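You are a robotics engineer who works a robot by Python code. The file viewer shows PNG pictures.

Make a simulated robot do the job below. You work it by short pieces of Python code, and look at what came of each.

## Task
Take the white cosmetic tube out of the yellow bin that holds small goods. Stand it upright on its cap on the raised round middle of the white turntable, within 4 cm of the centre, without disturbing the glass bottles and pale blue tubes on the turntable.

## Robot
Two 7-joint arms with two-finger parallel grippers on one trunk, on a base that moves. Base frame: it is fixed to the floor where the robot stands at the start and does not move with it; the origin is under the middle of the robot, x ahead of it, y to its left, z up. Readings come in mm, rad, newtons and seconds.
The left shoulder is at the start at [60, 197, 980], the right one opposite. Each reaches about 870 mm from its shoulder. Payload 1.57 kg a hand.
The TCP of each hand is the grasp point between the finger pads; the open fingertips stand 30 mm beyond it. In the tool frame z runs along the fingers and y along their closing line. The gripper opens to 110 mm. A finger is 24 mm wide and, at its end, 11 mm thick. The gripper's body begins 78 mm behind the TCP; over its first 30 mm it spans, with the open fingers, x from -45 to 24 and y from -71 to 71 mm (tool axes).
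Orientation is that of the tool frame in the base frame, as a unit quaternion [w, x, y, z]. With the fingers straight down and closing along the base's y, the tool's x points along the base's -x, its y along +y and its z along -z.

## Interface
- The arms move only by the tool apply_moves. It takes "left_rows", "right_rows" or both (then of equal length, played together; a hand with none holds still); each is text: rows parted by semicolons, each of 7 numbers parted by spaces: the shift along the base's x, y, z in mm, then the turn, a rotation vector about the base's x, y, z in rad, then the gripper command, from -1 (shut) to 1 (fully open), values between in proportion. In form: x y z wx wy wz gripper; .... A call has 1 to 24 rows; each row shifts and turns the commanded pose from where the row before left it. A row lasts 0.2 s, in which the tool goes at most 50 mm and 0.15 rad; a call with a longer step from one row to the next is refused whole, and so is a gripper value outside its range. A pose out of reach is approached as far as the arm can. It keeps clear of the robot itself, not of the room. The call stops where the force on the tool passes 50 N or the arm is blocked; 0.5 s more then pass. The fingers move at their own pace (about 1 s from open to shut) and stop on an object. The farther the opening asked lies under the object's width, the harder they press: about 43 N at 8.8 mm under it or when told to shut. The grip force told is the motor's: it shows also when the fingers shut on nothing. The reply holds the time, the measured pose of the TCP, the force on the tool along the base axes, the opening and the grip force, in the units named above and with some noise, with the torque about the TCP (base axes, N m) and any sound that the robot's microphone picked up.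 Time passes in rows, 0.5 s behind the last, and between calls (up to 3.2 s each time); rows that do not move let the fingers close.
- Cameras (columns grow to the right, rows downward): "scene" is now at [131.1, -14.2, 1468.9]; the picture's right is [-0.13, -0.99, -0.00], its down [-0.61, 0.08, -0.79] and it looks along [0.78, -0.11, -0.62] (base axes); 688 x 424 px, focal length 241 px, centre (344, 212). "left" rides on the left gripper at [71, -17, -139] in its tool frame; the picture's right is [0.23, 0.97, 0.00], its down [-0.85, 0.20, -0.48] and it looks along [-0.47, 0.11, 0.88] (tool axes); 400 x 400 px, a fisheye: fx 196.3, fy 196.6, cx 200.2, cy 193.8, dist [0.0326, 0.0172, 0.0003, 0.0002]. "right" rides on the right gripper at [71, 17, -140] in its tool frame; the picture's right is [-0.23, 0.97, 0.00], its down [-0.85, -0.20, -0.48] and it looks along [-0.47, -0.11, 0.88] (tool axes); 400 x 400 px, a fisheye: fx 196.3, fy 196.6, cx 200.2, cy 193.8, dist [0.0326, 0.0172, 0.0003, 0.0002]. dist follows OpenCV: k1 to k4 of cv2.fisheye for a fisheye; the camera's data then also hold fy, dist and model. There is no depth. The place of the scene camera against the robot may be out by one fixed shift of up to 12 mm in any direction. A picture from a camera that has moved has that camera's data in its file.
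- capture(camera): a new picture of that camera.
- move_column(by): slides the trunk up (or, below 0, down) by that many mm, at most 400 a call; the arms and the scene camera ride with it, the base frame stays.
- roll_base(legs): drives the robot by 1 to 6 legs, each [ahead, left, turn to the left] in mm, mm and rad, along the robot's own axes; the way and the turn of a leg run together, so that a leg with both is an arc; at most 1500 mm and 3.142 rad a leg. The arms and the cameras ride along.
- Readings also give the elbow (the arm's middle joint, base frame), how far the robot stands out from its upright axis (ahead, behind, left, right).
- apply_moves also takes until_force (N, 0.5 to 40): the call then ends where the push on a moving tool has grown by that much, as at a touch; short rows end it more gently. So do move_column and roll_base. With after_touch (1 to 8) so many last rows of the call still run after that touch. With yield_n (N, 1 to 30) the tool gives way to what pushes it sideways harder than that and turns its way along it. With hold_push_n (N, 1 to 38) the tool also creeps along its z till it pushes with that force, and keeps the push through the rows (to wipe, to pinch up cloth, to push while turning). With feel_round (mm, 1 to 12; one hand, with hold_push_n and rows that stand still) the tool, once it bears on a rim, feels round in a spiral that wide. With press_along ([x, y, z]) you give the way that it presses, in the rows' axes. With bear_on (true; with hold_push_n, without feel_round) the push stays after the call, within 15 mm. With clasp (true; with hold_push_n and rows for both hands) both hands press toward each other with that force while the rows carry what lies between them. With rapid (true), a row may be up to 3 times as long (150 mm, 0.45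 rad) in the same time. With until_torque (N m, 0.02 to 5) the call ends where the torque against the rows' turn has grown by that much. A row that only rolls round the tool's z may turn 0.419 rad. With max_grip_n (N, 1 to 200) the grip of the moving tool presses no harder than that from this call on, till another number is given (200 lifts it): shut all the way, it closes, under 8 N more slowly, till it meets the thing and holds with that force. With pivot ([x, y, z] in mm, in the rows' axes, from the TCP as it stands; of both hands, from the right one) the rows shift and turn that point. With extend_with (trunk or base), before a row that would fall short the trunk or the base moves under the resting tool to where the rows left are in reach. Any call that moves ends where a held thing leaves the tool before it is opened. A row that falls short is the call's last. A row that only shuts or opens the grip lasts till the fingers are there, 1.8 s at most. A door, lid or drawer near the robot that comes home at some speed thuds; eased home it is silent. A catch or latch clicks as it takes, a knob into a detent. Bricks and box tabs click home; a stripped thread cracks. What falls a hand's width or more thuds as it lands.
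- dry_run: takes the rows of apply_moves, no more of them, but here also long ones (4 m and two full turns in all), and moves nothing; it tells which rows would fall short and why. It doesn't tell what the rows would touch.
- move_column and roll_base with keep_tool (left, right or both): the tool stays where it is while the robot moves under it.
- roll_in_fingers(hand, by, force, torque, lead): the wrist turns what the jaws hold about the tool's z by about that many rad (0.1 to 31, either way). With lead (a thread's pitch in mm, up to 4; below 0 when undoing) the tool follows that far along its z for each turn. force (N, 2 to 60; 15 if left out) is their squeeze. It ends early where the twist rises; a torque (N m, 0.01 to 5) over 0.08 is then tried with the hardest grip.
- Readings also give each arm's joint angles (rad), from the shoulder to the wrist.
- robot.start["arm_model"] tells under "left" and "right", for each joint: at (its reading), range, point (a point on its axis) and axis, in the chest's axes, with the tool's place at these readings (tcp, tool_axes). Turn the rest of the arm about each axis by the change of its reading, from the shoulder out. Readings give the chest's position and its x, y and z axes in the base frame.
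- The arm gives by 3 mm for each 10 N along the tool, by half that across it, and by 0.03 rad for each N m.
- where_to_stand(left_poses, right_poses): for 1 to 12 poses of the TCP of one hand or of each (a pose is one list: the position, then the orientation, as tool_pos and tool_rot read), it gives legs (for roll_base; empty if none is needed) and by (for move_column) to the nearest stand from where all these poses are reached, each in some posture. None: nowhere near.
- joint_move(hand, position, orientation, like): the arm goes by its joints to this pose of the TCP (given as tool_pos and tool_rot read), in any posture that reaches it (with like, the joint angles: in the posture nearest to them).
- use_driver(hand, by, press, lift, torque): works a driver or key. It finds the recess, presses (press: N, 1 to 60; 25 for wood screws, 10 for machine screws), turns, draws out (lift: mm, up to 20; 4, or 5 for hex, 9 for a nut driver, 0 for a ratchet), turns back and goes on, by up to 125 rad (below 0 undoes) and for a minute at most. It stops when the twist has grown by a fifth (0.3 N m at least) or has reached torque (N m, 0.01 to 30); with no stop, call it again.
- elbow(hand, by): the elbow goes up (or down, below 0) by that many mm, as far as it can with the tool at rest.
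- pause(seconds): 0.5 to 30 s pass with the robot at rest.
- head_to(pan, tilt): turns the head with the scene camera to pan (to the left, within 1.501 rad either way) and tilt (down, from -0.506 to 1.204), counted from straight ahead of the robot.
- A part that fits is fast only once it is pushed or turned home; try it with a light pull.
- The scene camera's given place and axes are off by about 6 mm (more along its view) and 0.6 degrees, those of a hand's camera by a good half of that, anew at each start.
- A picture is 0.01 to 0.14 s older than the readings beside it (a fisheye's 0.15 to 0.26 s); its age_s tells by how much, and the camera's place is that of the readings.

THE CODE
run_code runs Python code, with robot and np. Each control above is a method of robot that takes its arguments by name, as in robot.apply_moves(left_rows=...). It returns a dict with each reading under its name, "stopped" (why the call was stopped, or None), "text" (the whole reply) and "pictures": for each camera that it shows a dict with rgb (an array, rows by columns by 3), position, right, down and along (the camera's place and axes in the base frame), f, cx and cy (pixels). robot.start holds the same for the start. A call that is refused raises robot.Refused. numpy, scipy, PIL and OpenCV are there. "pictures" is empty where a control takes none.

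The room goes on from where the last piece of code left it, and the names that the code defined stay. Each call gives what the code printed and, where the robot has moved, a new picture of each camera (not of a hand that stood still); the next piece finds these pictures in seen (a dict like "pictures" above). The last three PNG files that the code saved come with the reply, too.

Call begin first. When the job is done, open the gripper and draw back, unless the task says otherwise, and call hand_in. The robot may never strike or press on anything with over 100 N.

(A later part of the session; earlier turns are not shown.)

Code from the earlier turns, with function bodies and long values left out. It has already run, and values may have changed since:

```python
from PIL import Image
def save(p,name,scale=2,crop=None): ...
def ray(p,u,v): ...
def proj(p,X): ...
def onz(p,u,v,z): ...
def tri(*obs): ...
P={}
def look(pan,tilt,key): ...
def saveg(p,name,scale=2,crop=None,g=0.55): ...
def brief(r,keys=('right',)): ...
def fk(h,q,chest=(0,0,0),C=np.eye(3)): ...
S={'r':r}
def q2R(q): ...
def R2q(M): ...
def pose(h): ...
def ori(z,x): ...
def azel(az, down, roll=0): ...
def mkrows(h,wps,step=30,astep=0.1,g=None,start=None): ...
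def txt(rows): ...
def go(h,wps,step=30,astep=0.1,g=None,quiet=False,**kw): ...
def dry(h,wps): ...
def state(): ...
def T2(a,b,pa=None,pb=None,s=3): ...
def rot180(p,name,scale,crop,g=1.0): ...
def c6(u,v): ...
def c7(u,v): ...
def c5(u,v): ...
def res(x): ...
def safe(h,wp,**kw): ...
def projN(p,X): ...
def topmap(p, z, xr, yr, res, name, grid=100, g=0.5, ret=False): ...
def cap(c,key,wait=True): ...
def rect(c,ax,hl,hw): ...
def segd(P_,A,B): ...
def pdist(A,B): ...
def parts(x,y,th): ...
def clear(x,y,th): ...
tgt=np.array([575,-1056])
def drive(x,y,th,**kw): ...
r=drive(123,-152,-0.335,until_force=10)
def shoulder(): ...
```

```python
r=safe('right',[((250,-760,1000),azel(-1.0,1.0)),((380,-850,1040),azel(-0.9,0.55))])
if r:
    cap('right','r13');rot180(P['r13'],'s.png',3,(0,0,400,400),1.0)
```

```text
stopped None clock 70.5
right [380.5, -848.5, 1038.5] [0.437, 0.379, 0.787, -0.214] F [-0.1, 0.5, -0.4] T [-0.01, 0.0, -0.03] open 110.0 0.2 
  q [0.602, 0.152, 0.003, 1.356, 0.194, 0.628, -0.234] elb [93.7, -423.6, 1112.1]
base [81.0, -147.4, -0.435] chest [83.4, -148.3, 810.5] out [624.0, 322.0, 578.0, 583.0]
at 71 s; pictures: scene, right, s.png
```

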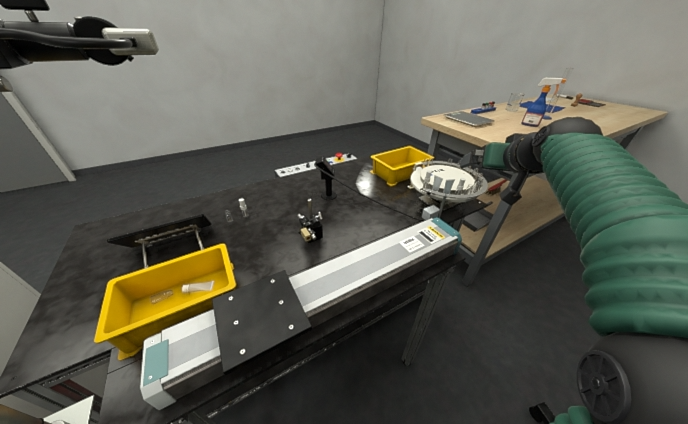

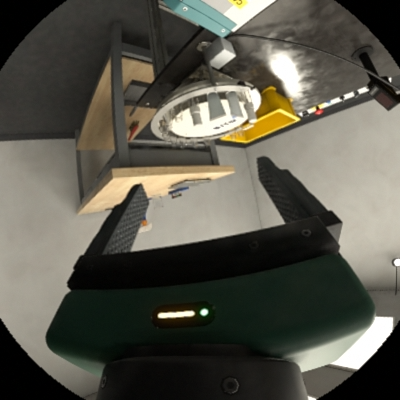

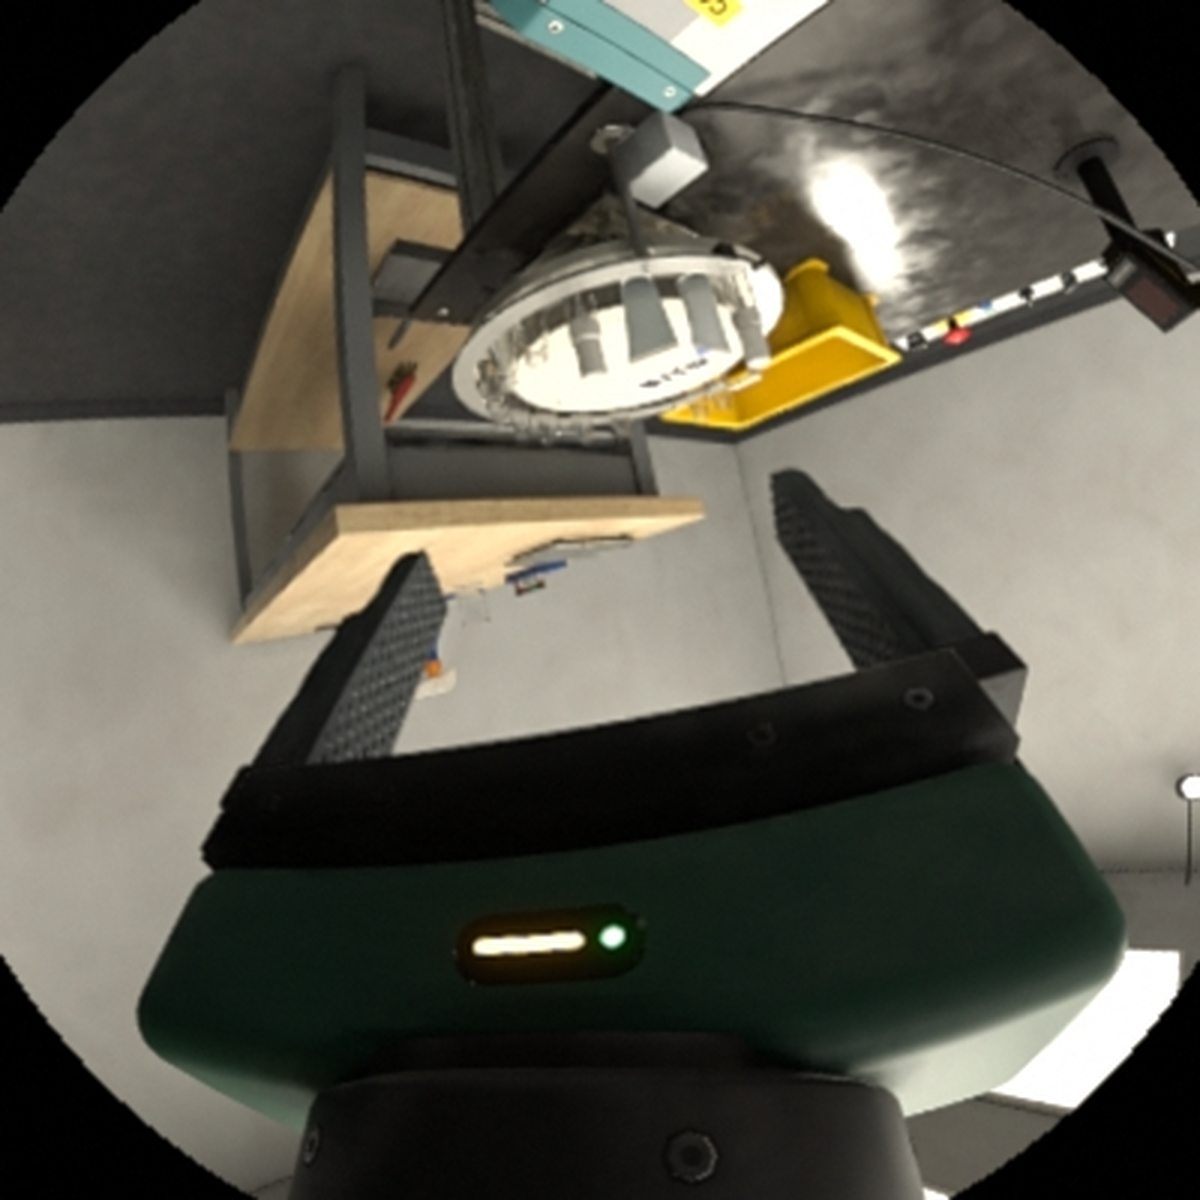

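```python
def links(h='right'):
    r=S['r'];C=np.array(r['chest axes']).T;return fk(h,r[h+'_joint angles'],r['chest position'],C)[0]
def mon_clear():
    L=links();A=np.array([40,-335]);B=np.array([-230,-800]);best=1e9
    for a,b in ((L[1],L[3]),(L[3],L[5])):
        for s in np.linspace(0,1,15):
            X=a+(b-a)*s;dh=max(0,segd(X[None,:2],A,B)-15);dz=max(0,1262-X[2]);best=min(best,np.hypot(dh,dz)-65)
    return round(best)
r=safe('right',[((480,-915,1010),azel(-0.93,0.5))]);print('monitor clearance',mon_clear())
r=robot.move_column(by=110);S['r']=r;brief(r,('left','right'));print('monitor clearance',mon_clear())
cap('right','r14');rot180(P['r14'],'s.png',3,(0,0,400,400),1.0)
robot.head_to(pan=-0.5,tilt=0.55);cap('scene','u0');saveg(P['u0'],'s2.png',2,g=0.8)
```

```text
stopped None clock 73.4
right [478.1, -916.2, 1009.6] [0.456, 0.385, 0.769, -0.23] F [0.2, -0.7, -0.8] T [0.0, -0.03, 0.0] open 110.0 0.0 
  q [0.452, 0.534, -0.063, 0.934, 0.044, 0.602, -0.014] elb [171.1, -499.3, 1060.2]
base [81.0, -147.4, -0.435] chest [83.6, -148.3, 810.5] out [744.0, 322.0, 578.0, 602.0]
monitor clearance 205
stopped None clock 75.3
left [371.1, 303.0, 1020.2] [-0.001, -0.505, 0.863, 0.002] F [-0.4, -0.2, 0.0] T [0.01, 0.04, 0.02] open 110.1 0.0 
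  q [0.553, -0.059, -0.939, 1.613, -0.049, 1.566, 0.005] elb [218.7, 30.9, 1231.6]
right [479.3, -918.0, 1119.3] [0.456, 0.385, 0.769, -0.23] F [0.1, 0.0, -0.2] T [-0.02, 0.0, 0.01] open 110.0 0.1 
  q [0.461, 0.538, -0.047, 0.92, 0.03, 0.613, -0.007] elb [170.8, -498.8, 1168.4]
base [80.9, -147.4, -0.435] chest [83.3, -148.6, 918.5] out [745.0, 322.0, 578.0, 602.0]
monitor clearance 137
at 77 s; pictures: scene, right, left, s.png, s2.png
```

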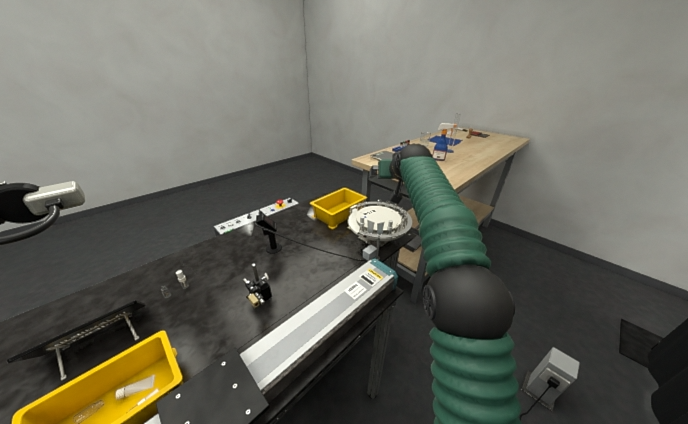

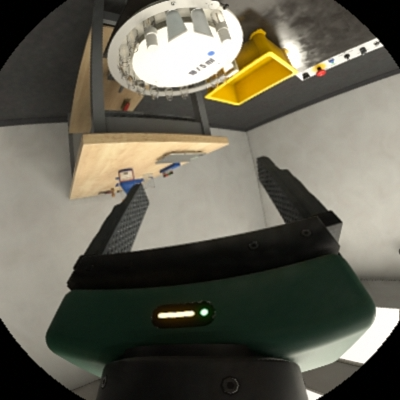

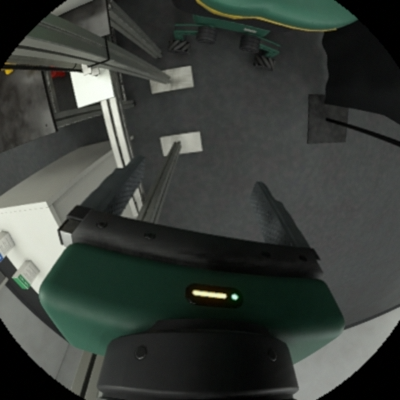

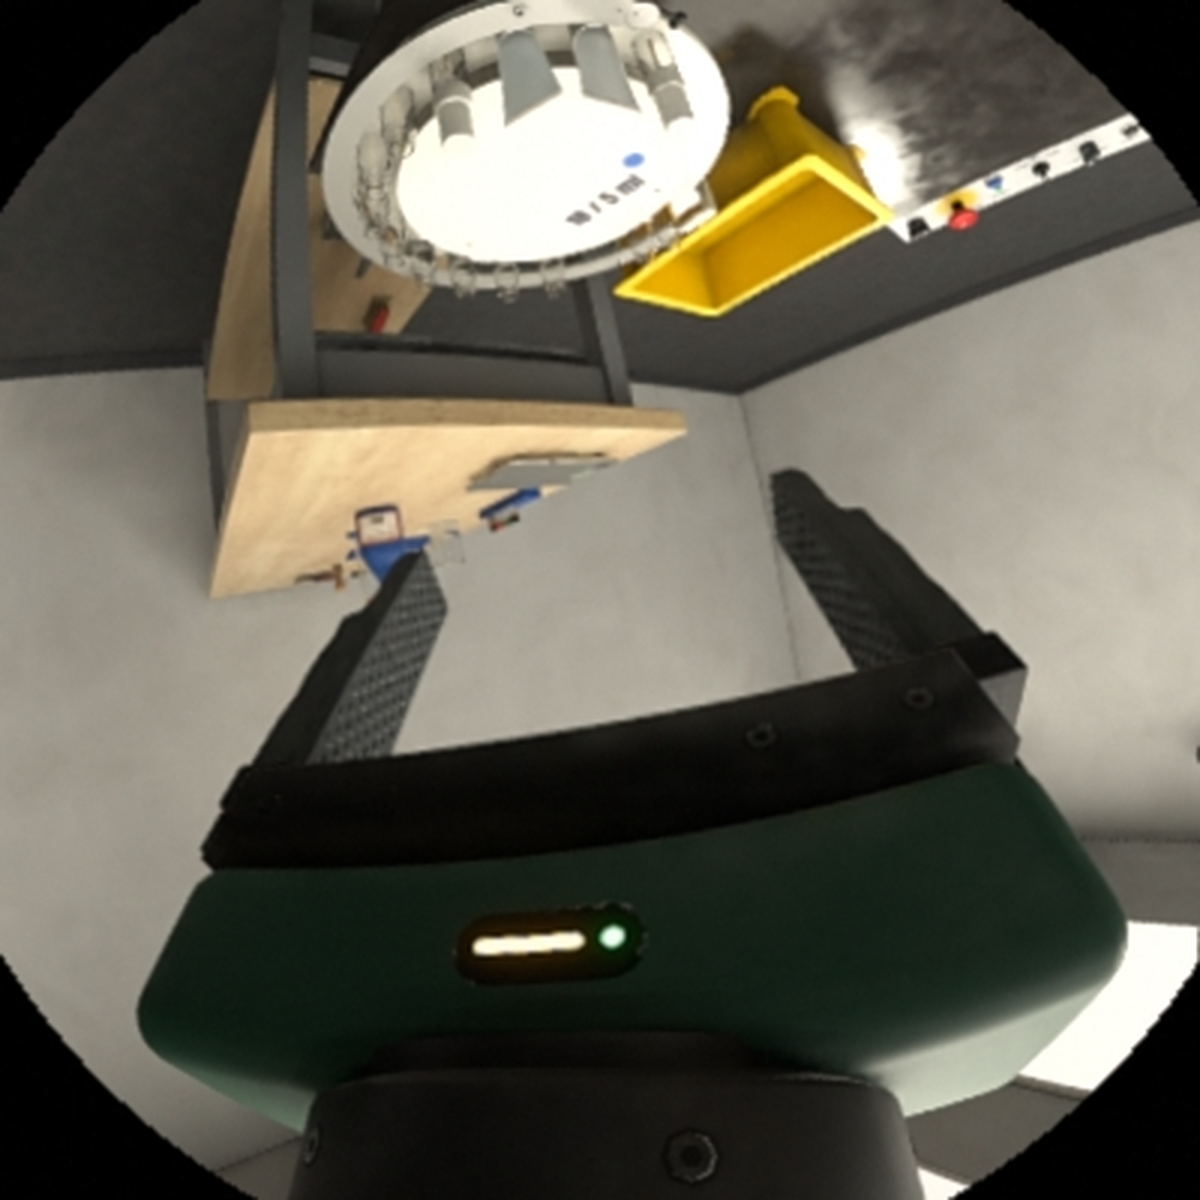

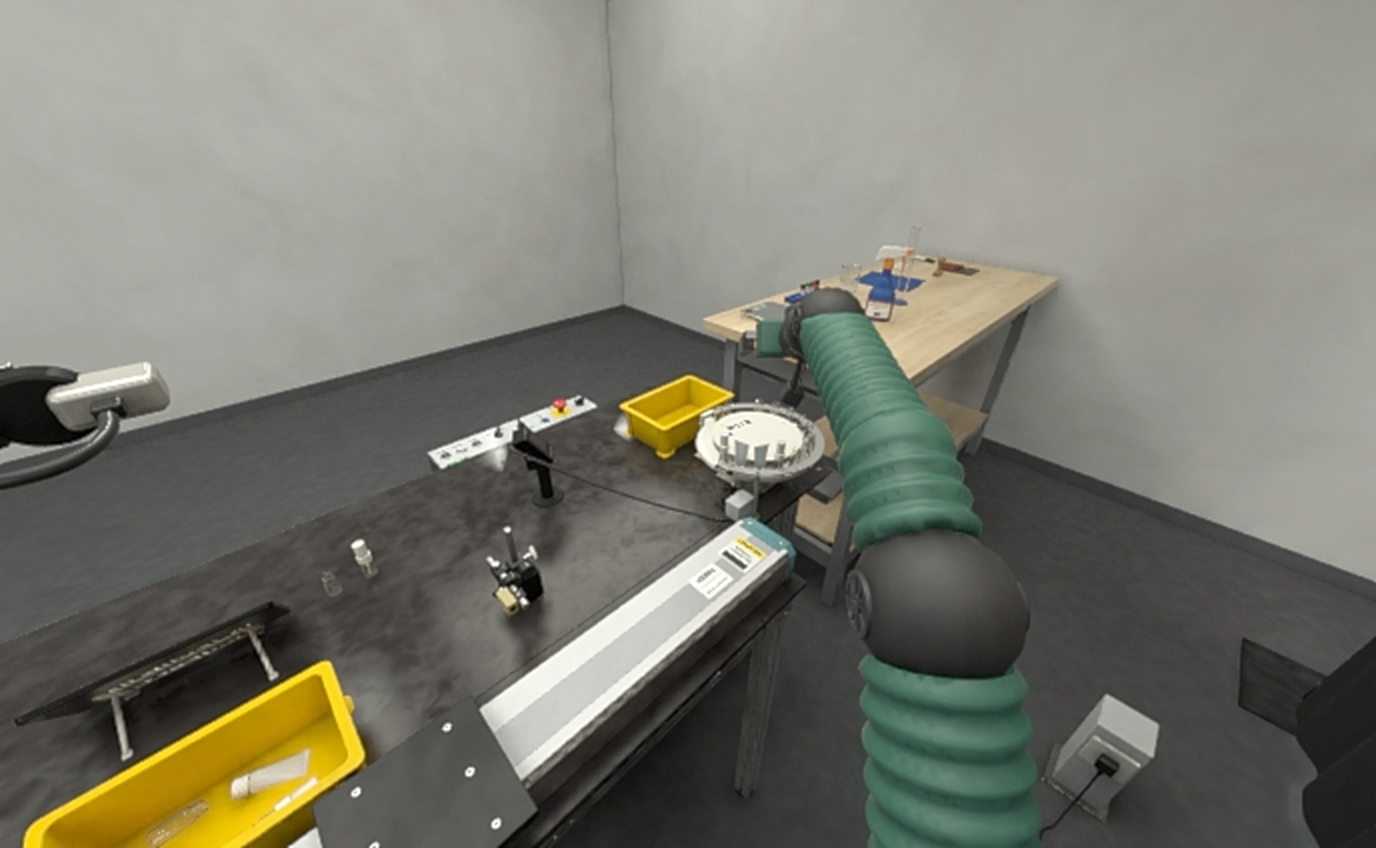

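```python
r=robot.move_column(by=70);S['r']=r;print(r['chest position'],'monitor clearance',mon_clear())
def at_wrist(az,dn,dist,wz):
    M=azel(az,dn);sh=shoulder();w=np.array([sh[0]+dist*np.cos(az),sh[1]+dist*np.sin(az),wz]);return (w+243*M[:,2],M)
for k,(az,dn,dist,wz) in {'r15':(-0.93,0.9,575,1200),'r16':(-0.72,0.8,590,1160),'r17':(-1.12,0.8,590,1160)}.items():
    w=at_wrist(az,dn,dist,wz);print(w[0])
    r=safe('right',[w],quiet=True);print('monitor clearance',mon_clear())
    if r: cap('right',k);rot180(P[k],k+'.png',4,(50,0,350,230),1.3)
brief(S['r'])
```

```text
[83.8, -149.1, 991.4] monitor clearance 95
[ 488.059 -934.287 1009.652]
monitor clearance 160
[ 624.747 -853.042  985.682]
monitor clearance 180
[  385.009 -1035.608   985.682]
monitor clearance 168
stopped None clock 87.4
right [383.5, -1035.6, 986.4] [0.318, 0.493, 0.785, -0.2] F [-0.4, 0.1, 0.1] T [0.02, 0.03, 0.01] open 110.0 0.0 
  q [0.663, 0.983, -0.065, 0.611, 0.072, 0.777, -0.024] elb [176.4, -600.0, 1133.0]
base [80.9, -147.4, -0.435] chest [83.5, -149.6, 991.4] out [714.0, 322.0, 577.0, 746.0]
at 87 s; pictures: scene, right, left, r15.png, r16.png, r17.png
```

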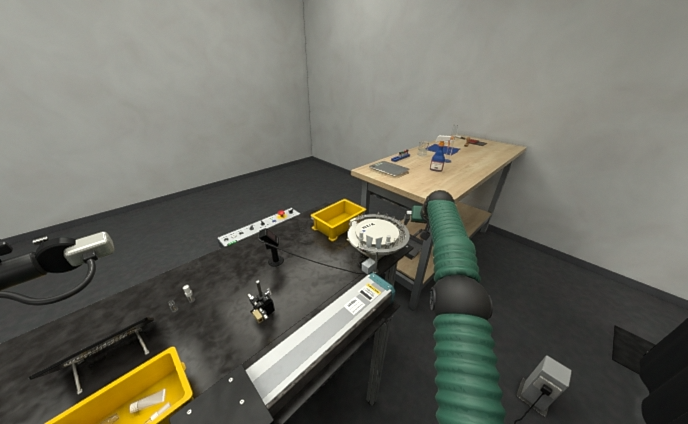

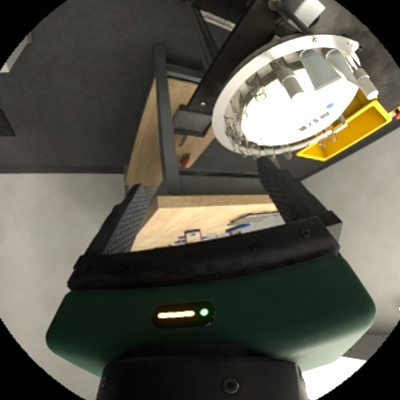

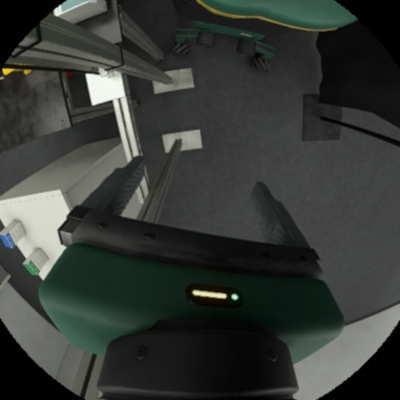

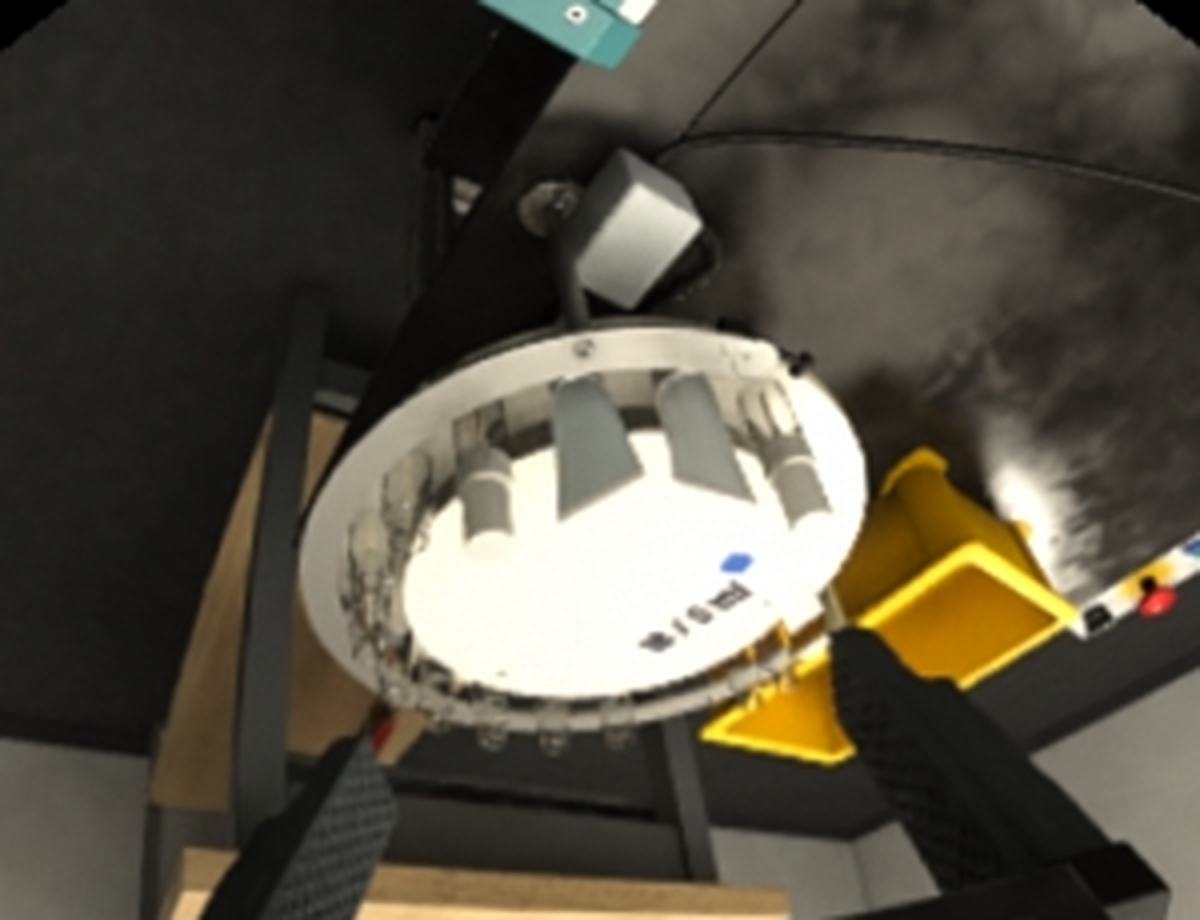

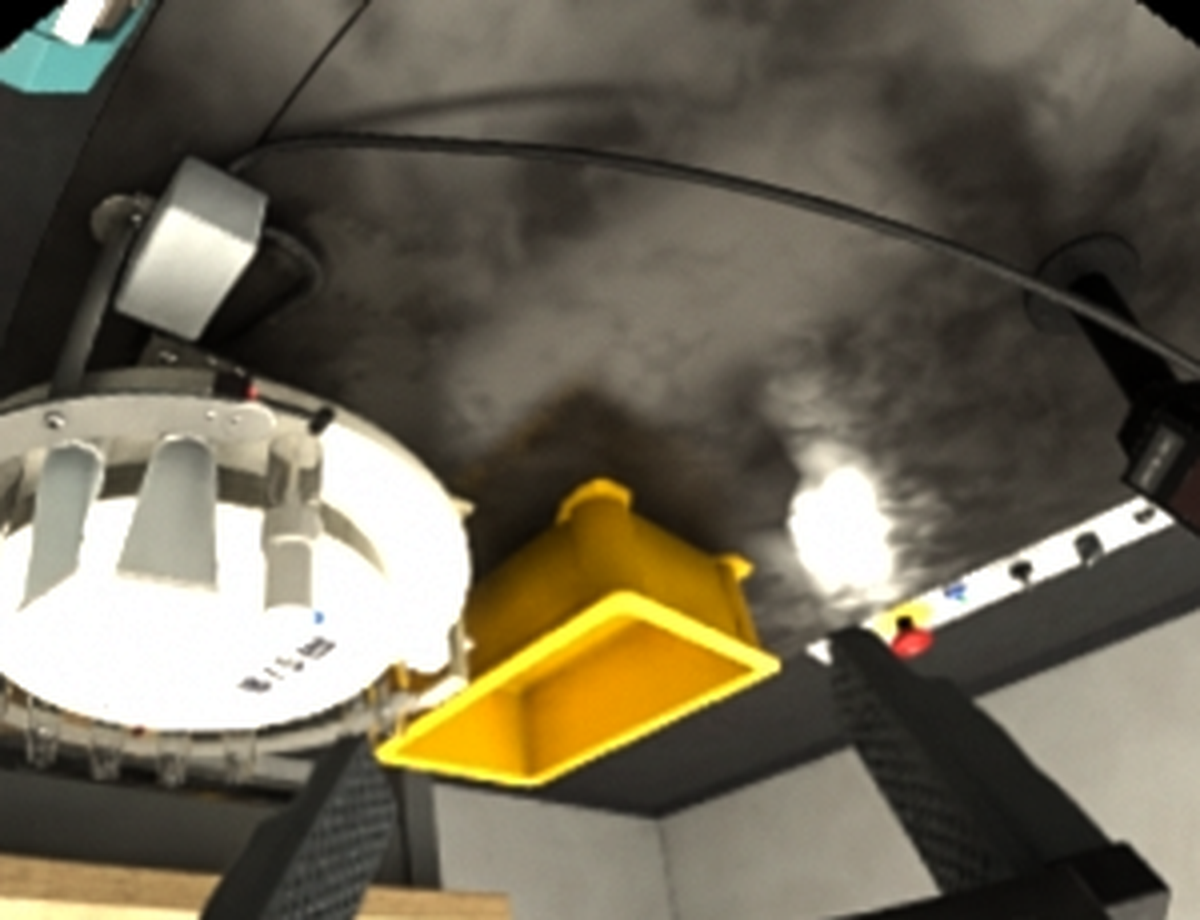

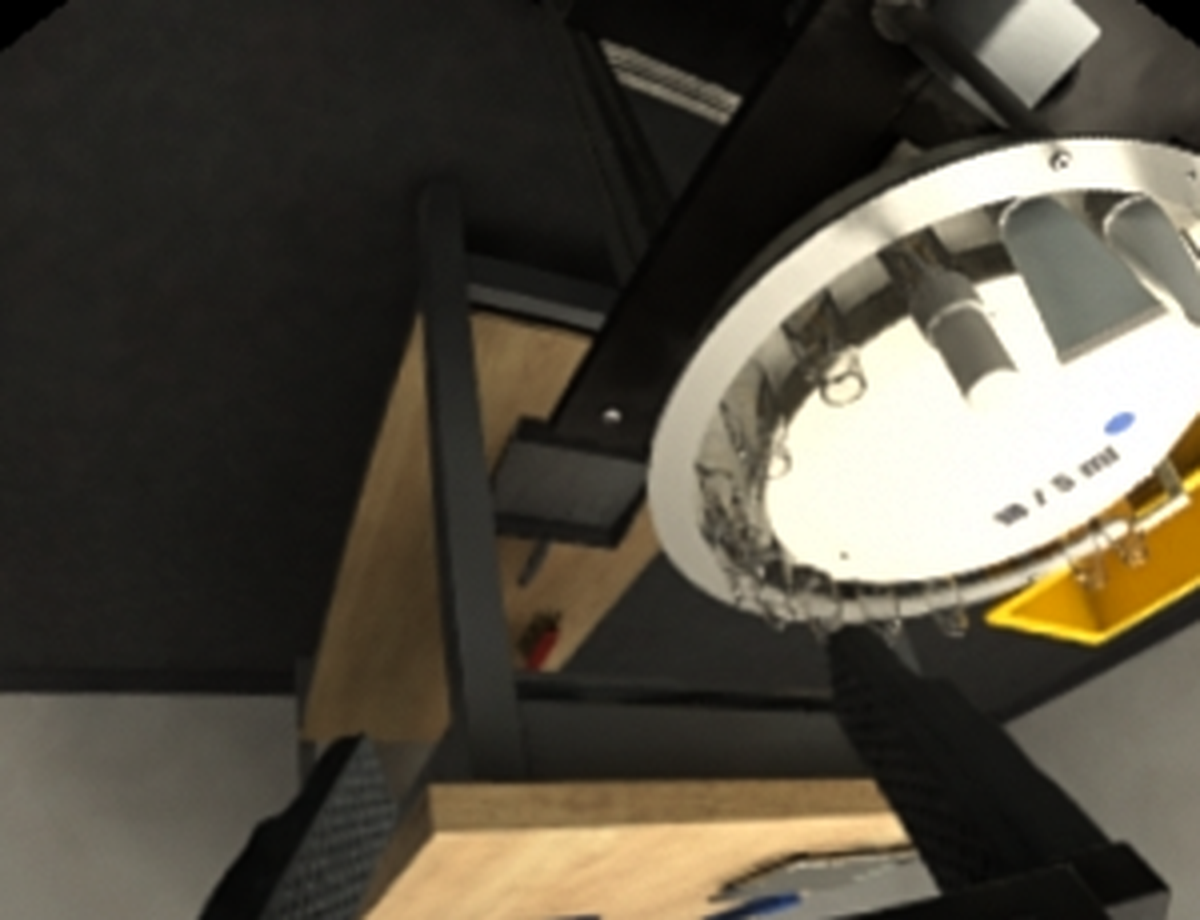

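```python
def cc(k,u,v):return (P[k],50+u/4-.5,v/4-.5)
def c14(u,v):return (P['r14'],u/3-.5,v/3-.5)
print('blue',tri(cc('r15',737,563),cc('r16',318,617),cc('r17',1119,423),c14(633,160)))
print('dot',tri(cc('r15',501,674),cc('r16',106,706),cc('r17',844,555),c14(470,245)))
print('18',tri(cc('r15',656,641),cc('r16',255,684),cc('r17',1011,516),c14(578,217)))
print('screw',tri(cc('r15',584,348),cc('r16',55,421),cc('r17',1060,160),c14(519,10)))
print('tubeA l',tri(cc('r15',559,521),cc('r16',21,610),cc('r17',1062,364),c14(505,126)))
print('tubeA r',tri(cc('r15',645,474),cc('r16',80,570),cc('r17',1168,312),c14(562,92)))
print('tubeB l',tri(cc('r15',673,481),cc('r16',117,574),c14(582,95)))
print('tubeB r',tri(cc('r15',756,503),cc('r16',217,591),c14(640,112)))
print('sprayL',tri(cc('r15',490,545),cc('r17',995,388),c14(458,145)))
print('sprayR',tri(cc('r15',812,522),cc('r16',288,614),c14(680,124)))
ims=[topmap(P[k],855,(400,750),(-1230,-880),0.6,None,grid=50,g=1.6,ret=True) for k in('r14','r15','r16','r17')]
Image.fromarray(np.vstack([np.hstack(ims[:2]),np.hstack(ims[2:])])).save('s.png')
```

```text
blue (array([  630.8, -1026. ,   851.7]), [1.5, 1.2, 1.5, 1.3])
dot (array([  553.5, -1139.7,   854.8]), [2.0, 1.2, 1.2, 0.7])
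18 (array([  622.7, -1092.8,   854.5]), [1.2, 1.0, 0.4, 0.4])
screw (array([ 510. , -942.3,  852.8]), [0.7, 0.2, 0.8, 0.1])
tubeA l (array([ 511.4, -978.8,  900. ]), [1.3, 1.0, 0.6, 0.1])
tubeA r (array([ 528. , -950.3,  900.6]), [1.1, 1.0, 0.4, 0.2])
tubeB l (array([ 539.2, -951.4,  898.7]), [1.3, 0.7, 0.7])
tubeB r (array([ 570.5, -949.3,  900.5]), [1.2, 1.5, 0.4])
sprayL (array([ 490. , -989. ,  907.4]), [0.8, 1.1, 0.3])
sprayR (array([ 592.5, -946.5,  904.9]), [1.0, 0.5, 0.6])
at 87 s; pictures: s.png
```

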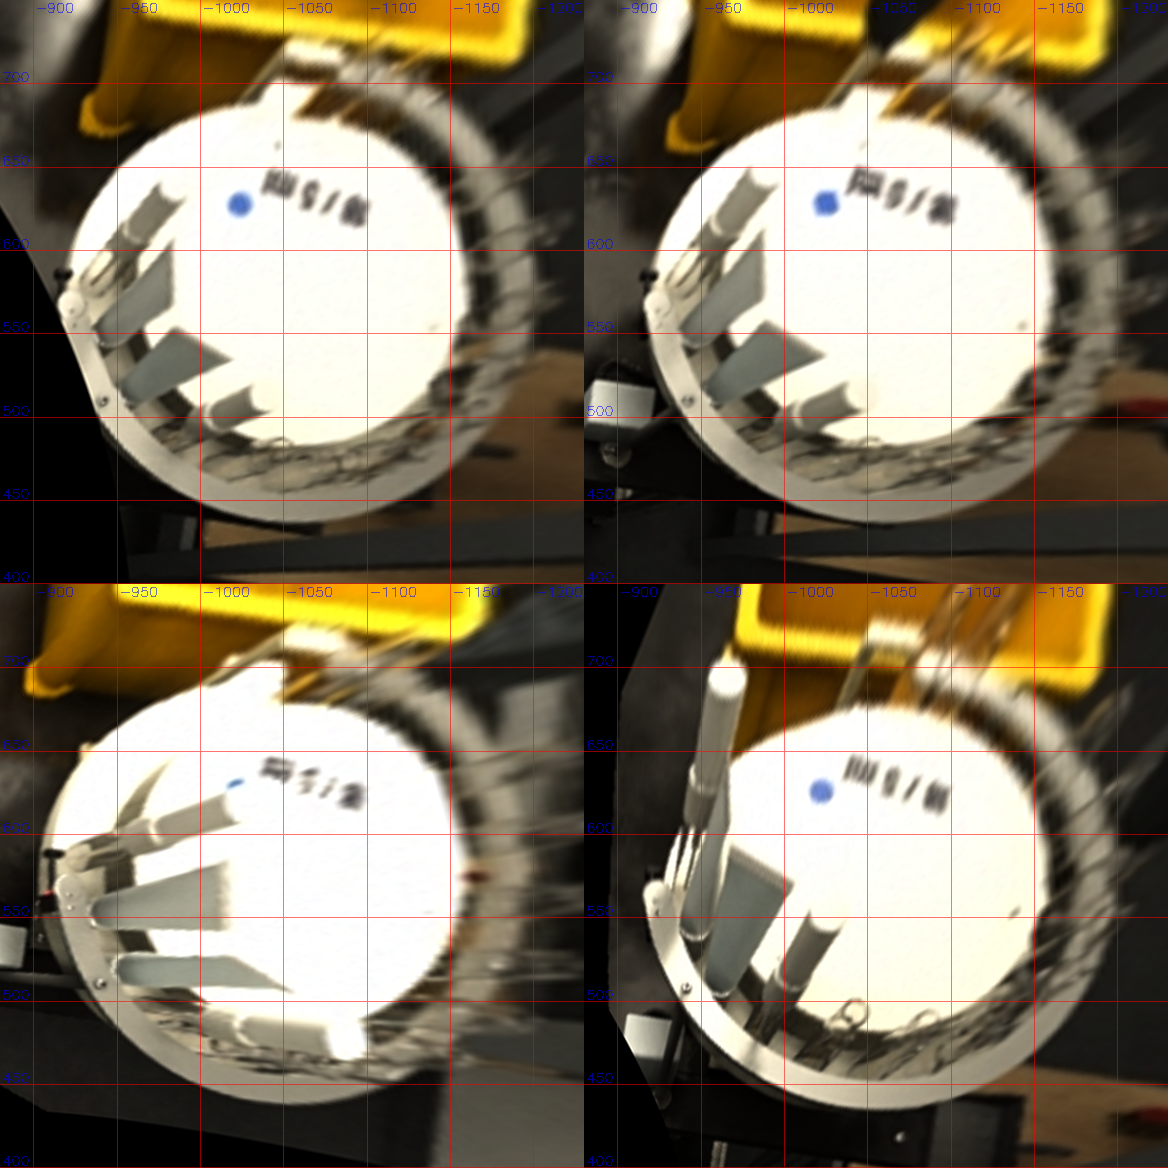

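```python
tgt=np.array([582.,-1060])
for th in np.arange(-0.45,-0.22,0.02):
    best=None
    for x in range(70,150,4):
        for y in range(-170,-110,4):
            Rm=parts(x,y,th)[2];d=np.linalg.norm(np.array([x,y])+Rm@np.array([59,-197])-tgt)
            if best and d>best[0]:continue
            c=clear(x,y,th)
            if c['foot']>27 and c['leg']>38 and c['plate']>10:best=(d,x,y,c)
    if best:print(round(th,3),round(best[0]),best[1:3],{k:round(v) for k,v in best[3].items()})
saveg(P['l5'],'s.png',7,(100,0,240,110),g=0.6)
```

```text
-0.45 888 (78, -150) {'foot': 30, 'plate': 56, 'leg': 38}
-0.43 885 (78, -150) {'foot': 30, 'plate': 51, 'leg': 41}
-0.41 883 (82, -146) {'foot': 30, 'plate': 42, 'leg': 41}
-0.39 877 (86, -146) {'foot': 27, 'plate': 37, 'leg': 41}
-0.37 873 (94, -142) {'foot': 29, 'plate': 27, 'leg': 40}
-0.35 869 (102, -138) {'foot': 31, 'plate': 17, 'leg': 38}
-0.33 872 (98, -134) {'foot': 28, 'plate': 11, 'leg': 48}
at 87 s; pictures: s.png
```

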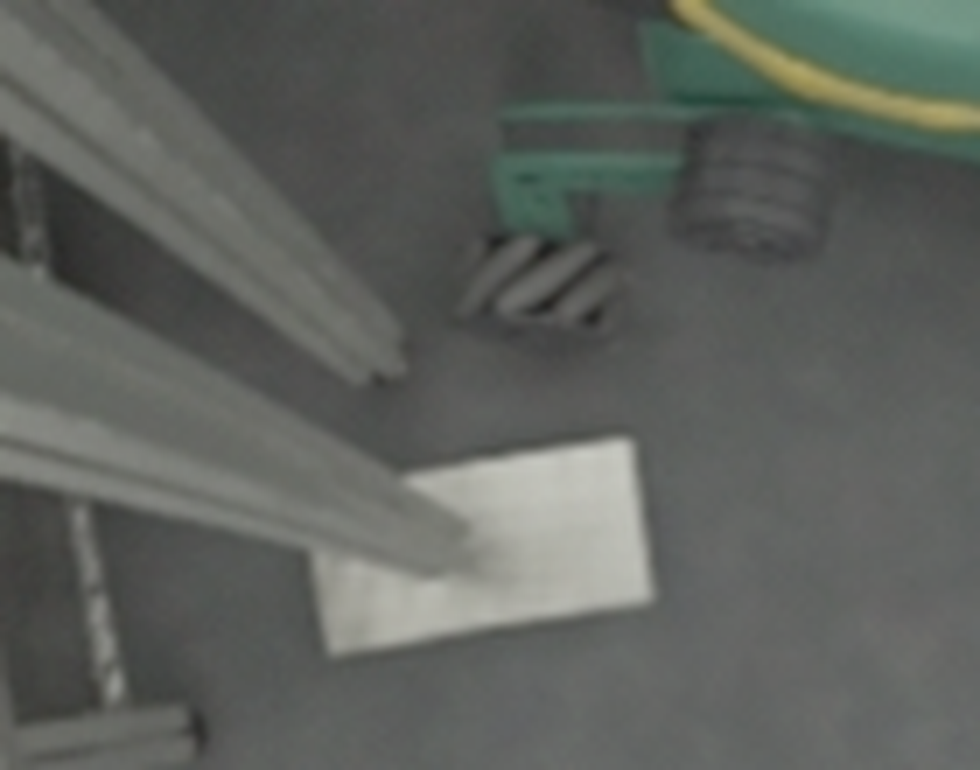

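```python
r=safe('right',[at_wrist(-1.15,0.8,560,1190)]);print(mon_clear())
r=drive(98,-141,-0.36,until_force=10)
print(shoulder(),np.linalg.norm(shoulder()[:2]-tgt),mon_clear())
cap('left','l6');topmap(P['l6'],20,(0,700),(-350,350),0.8,'s2.png')
```

```text
stopped None clock 88.5
right [352.4, -1018.6, 1014.9] [0.317, 0.505, 0.776, -0.206] F [-0.8, 0.7, 0.3] T [0.01, -0.02, 0.07] open 110.0 0.0 
  q [0.681, 0.792, -0.07, 0.874, 0.075, 0.7, -0.033] elb [159.6, -574.7, 1184.8]
base [80.9, -147.4, -0.435] chest [82.6, -149.9, 989.7] out [678.0, 322.0, 577.0, 743.0]
135
drive -> [83.5, -149.5, -0.429] stopped stopped in leg 1: the robot was blocked (the scanner: something stands in the base's way); the commanded pose is now the measured one clock 91.0 {'foot': 32, 'plate': 49, 'leg': 36} []
[  55.771 -350.824  991.905] 883.0898697792956 136
at 91 s; pictures: scene, right, left, s2.png
```

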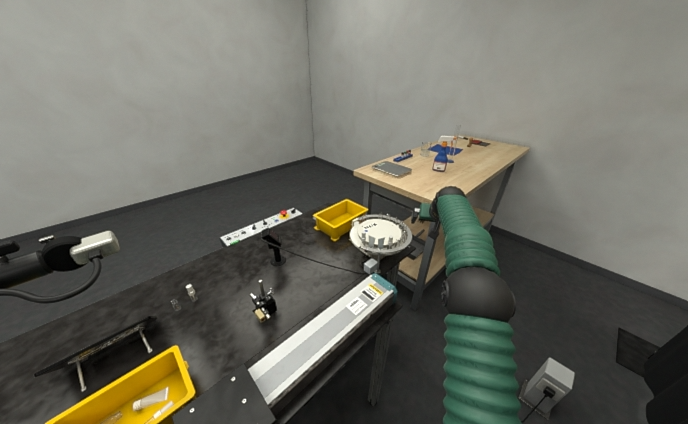

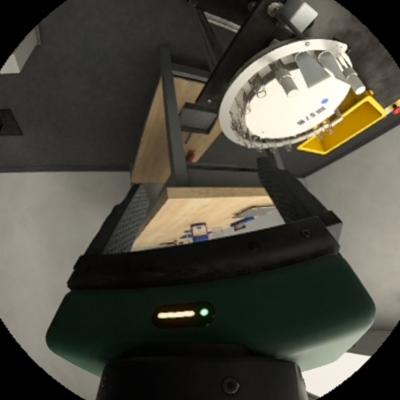

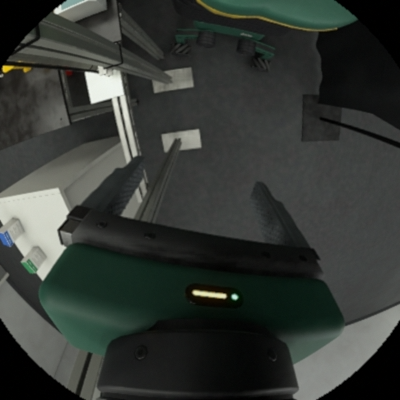

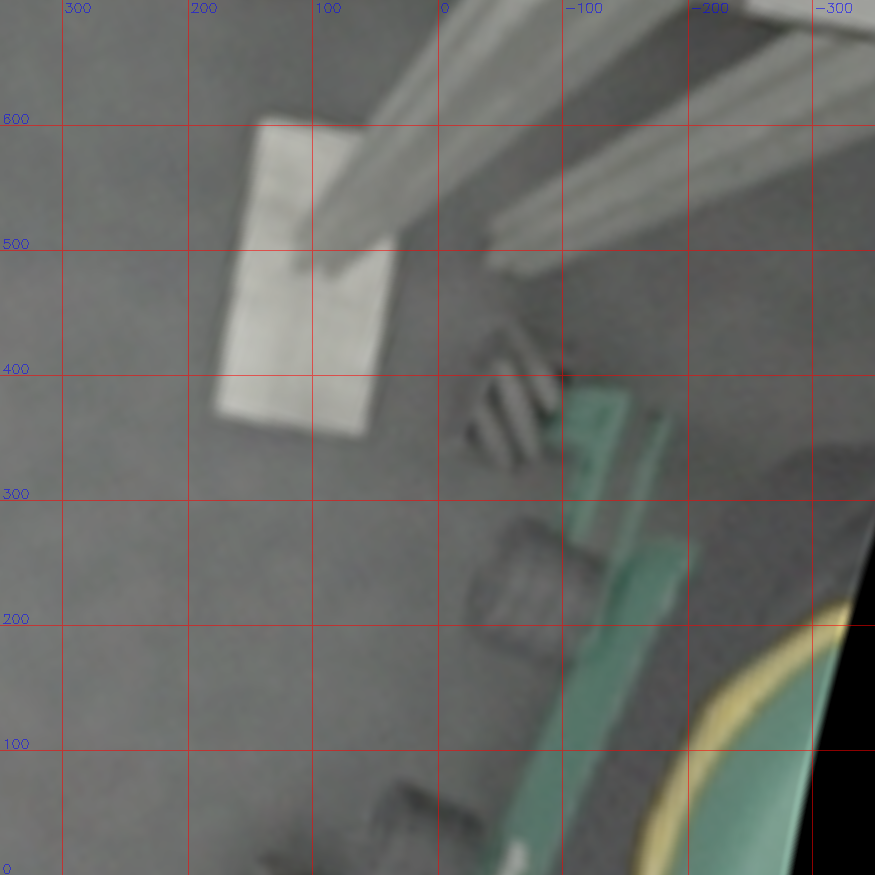

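```python
for p_ in [(62,-128,-0.42),(72,-126,-0.36),(92,-136,-0.355)]: print(p_,{k:round(v) for k,v in clear(*p_).items()})
r=drive(62,-131,-0.42,until_force=10)
if not r['stopped']: r=drive(74,-130,-0.365,until_force=10)
print(shoulder(),np.linalg.norm(shoulder()[:2]-tgt),mon_clear())
cap('left','l6');topmap(P['l6'],20,(0,700),(-350,350),0.8,'s2.png')
```

```text
(62, -128, -0.42) {'foot': 41, 'plate': 35, 'leg': 63}
(72, -126, -0.36) {'foot': 34, 'plate': 18, 'leg': 69}
(92, -136, -0.355) {'foot': 30, 'plate': 19, 'leg': 47}
drive -> [60.0, -130.1, -0.416] stopped None clock 93.3 {'foot': 37, 'plate': 37, 'leg': 65} []
drive -> [79.2, -131.3, -0.367] stopped None clock 94.6 {'foot': 33, 'plate': 21, 'leg': 58} []
[  60.425 -336.841  991.175] 891.627327149004 138
at 95 s; pictures: scene, right, left, s2.png
```

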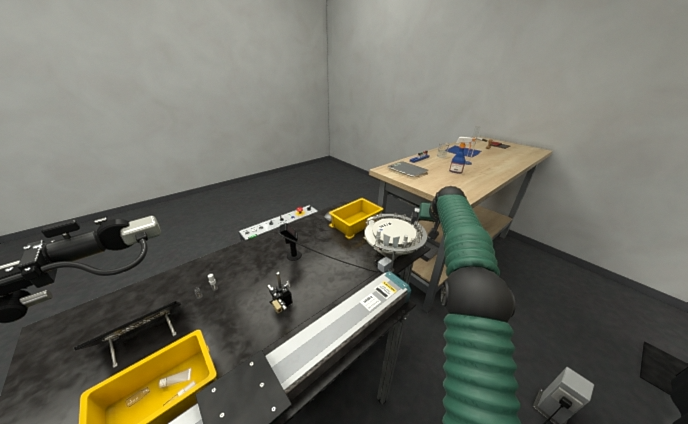

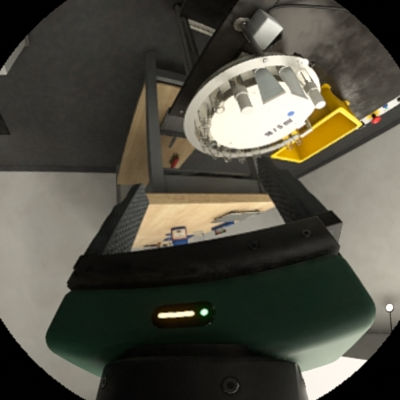

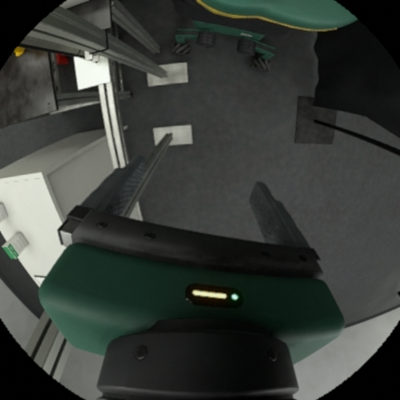

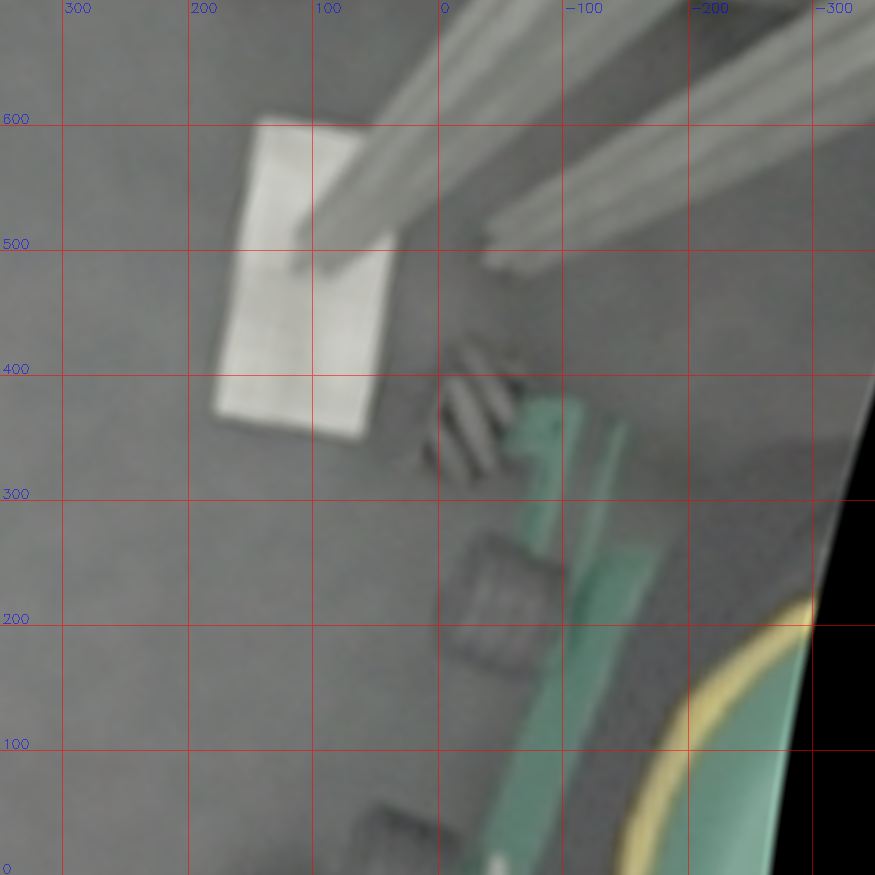

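```python
print({k:round(v) for k,v in clear(102,-141,-0.345).items()})
r=drive(102,-141,-0.345,until_force=10)
print(shoulder(),np.linalg.norm(shoulder()[:2]-tgt),mon_clear())
cap('left','l6');topmap(P['l6'],20,(0,700),(-350,350),0.8,'s2.png')
```

```text
{'foot': 26, 'plate': 19, 'leg': 39}
drive -> [76.7, -125.9, -0.366] stopped stopped in leg 1: the robot was blocked (the scanner: something stands in the base's way); the commanded pose is now the measured one clock 97.8 {'foot': 37, 'plate': 17, 'leg': 63} []
[  64.967 -336.804  991.243] 889.0078362551519 141
at 98 s; pictures: scene, right, s2.png
```

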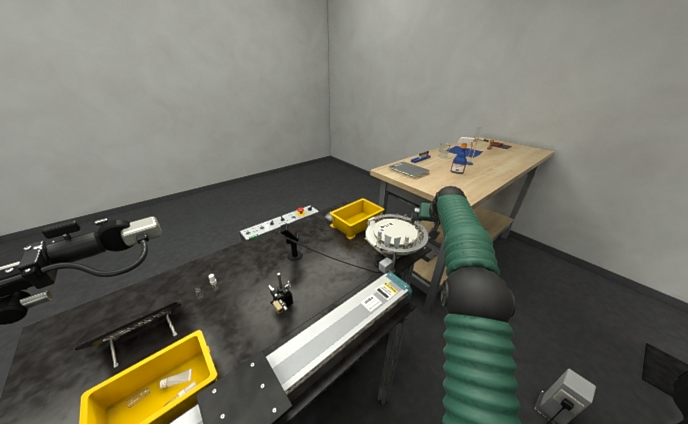

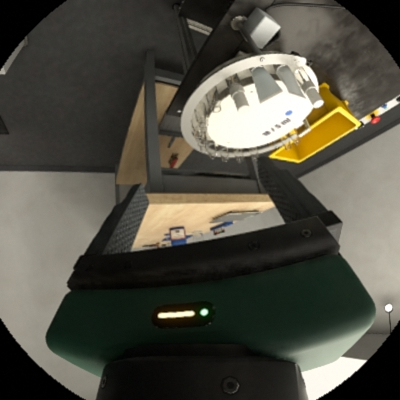

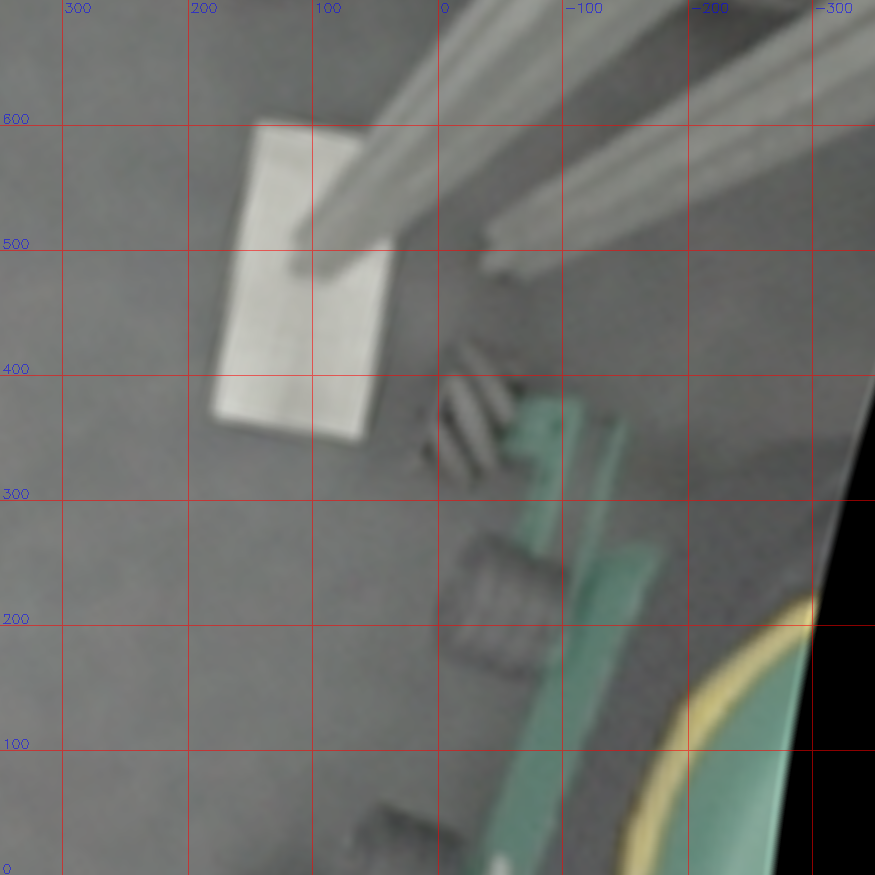

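```python
r=robot.roll_base(legs=[[25.0,1.0,0.0]],until_force=10);S['r']=r;print(r['stopped'],r['robot x, y, heading'],r['chest position'])
print(shoulder(),np.linalg.norm(shoulder()[:2]-tgt),mon_clear())
cap('left','l6');topmap(P['l6'],20,(0,700),(-350,350),0.8,'s2.png')
```

```text
None [106.2, -138.8, -0.361] [104.3, -140.7, 991.4]
[  89.352 -345.501  992.268] 867.8771184539861 157
at 100 s; pictures: scene, right, left, s2.png
```

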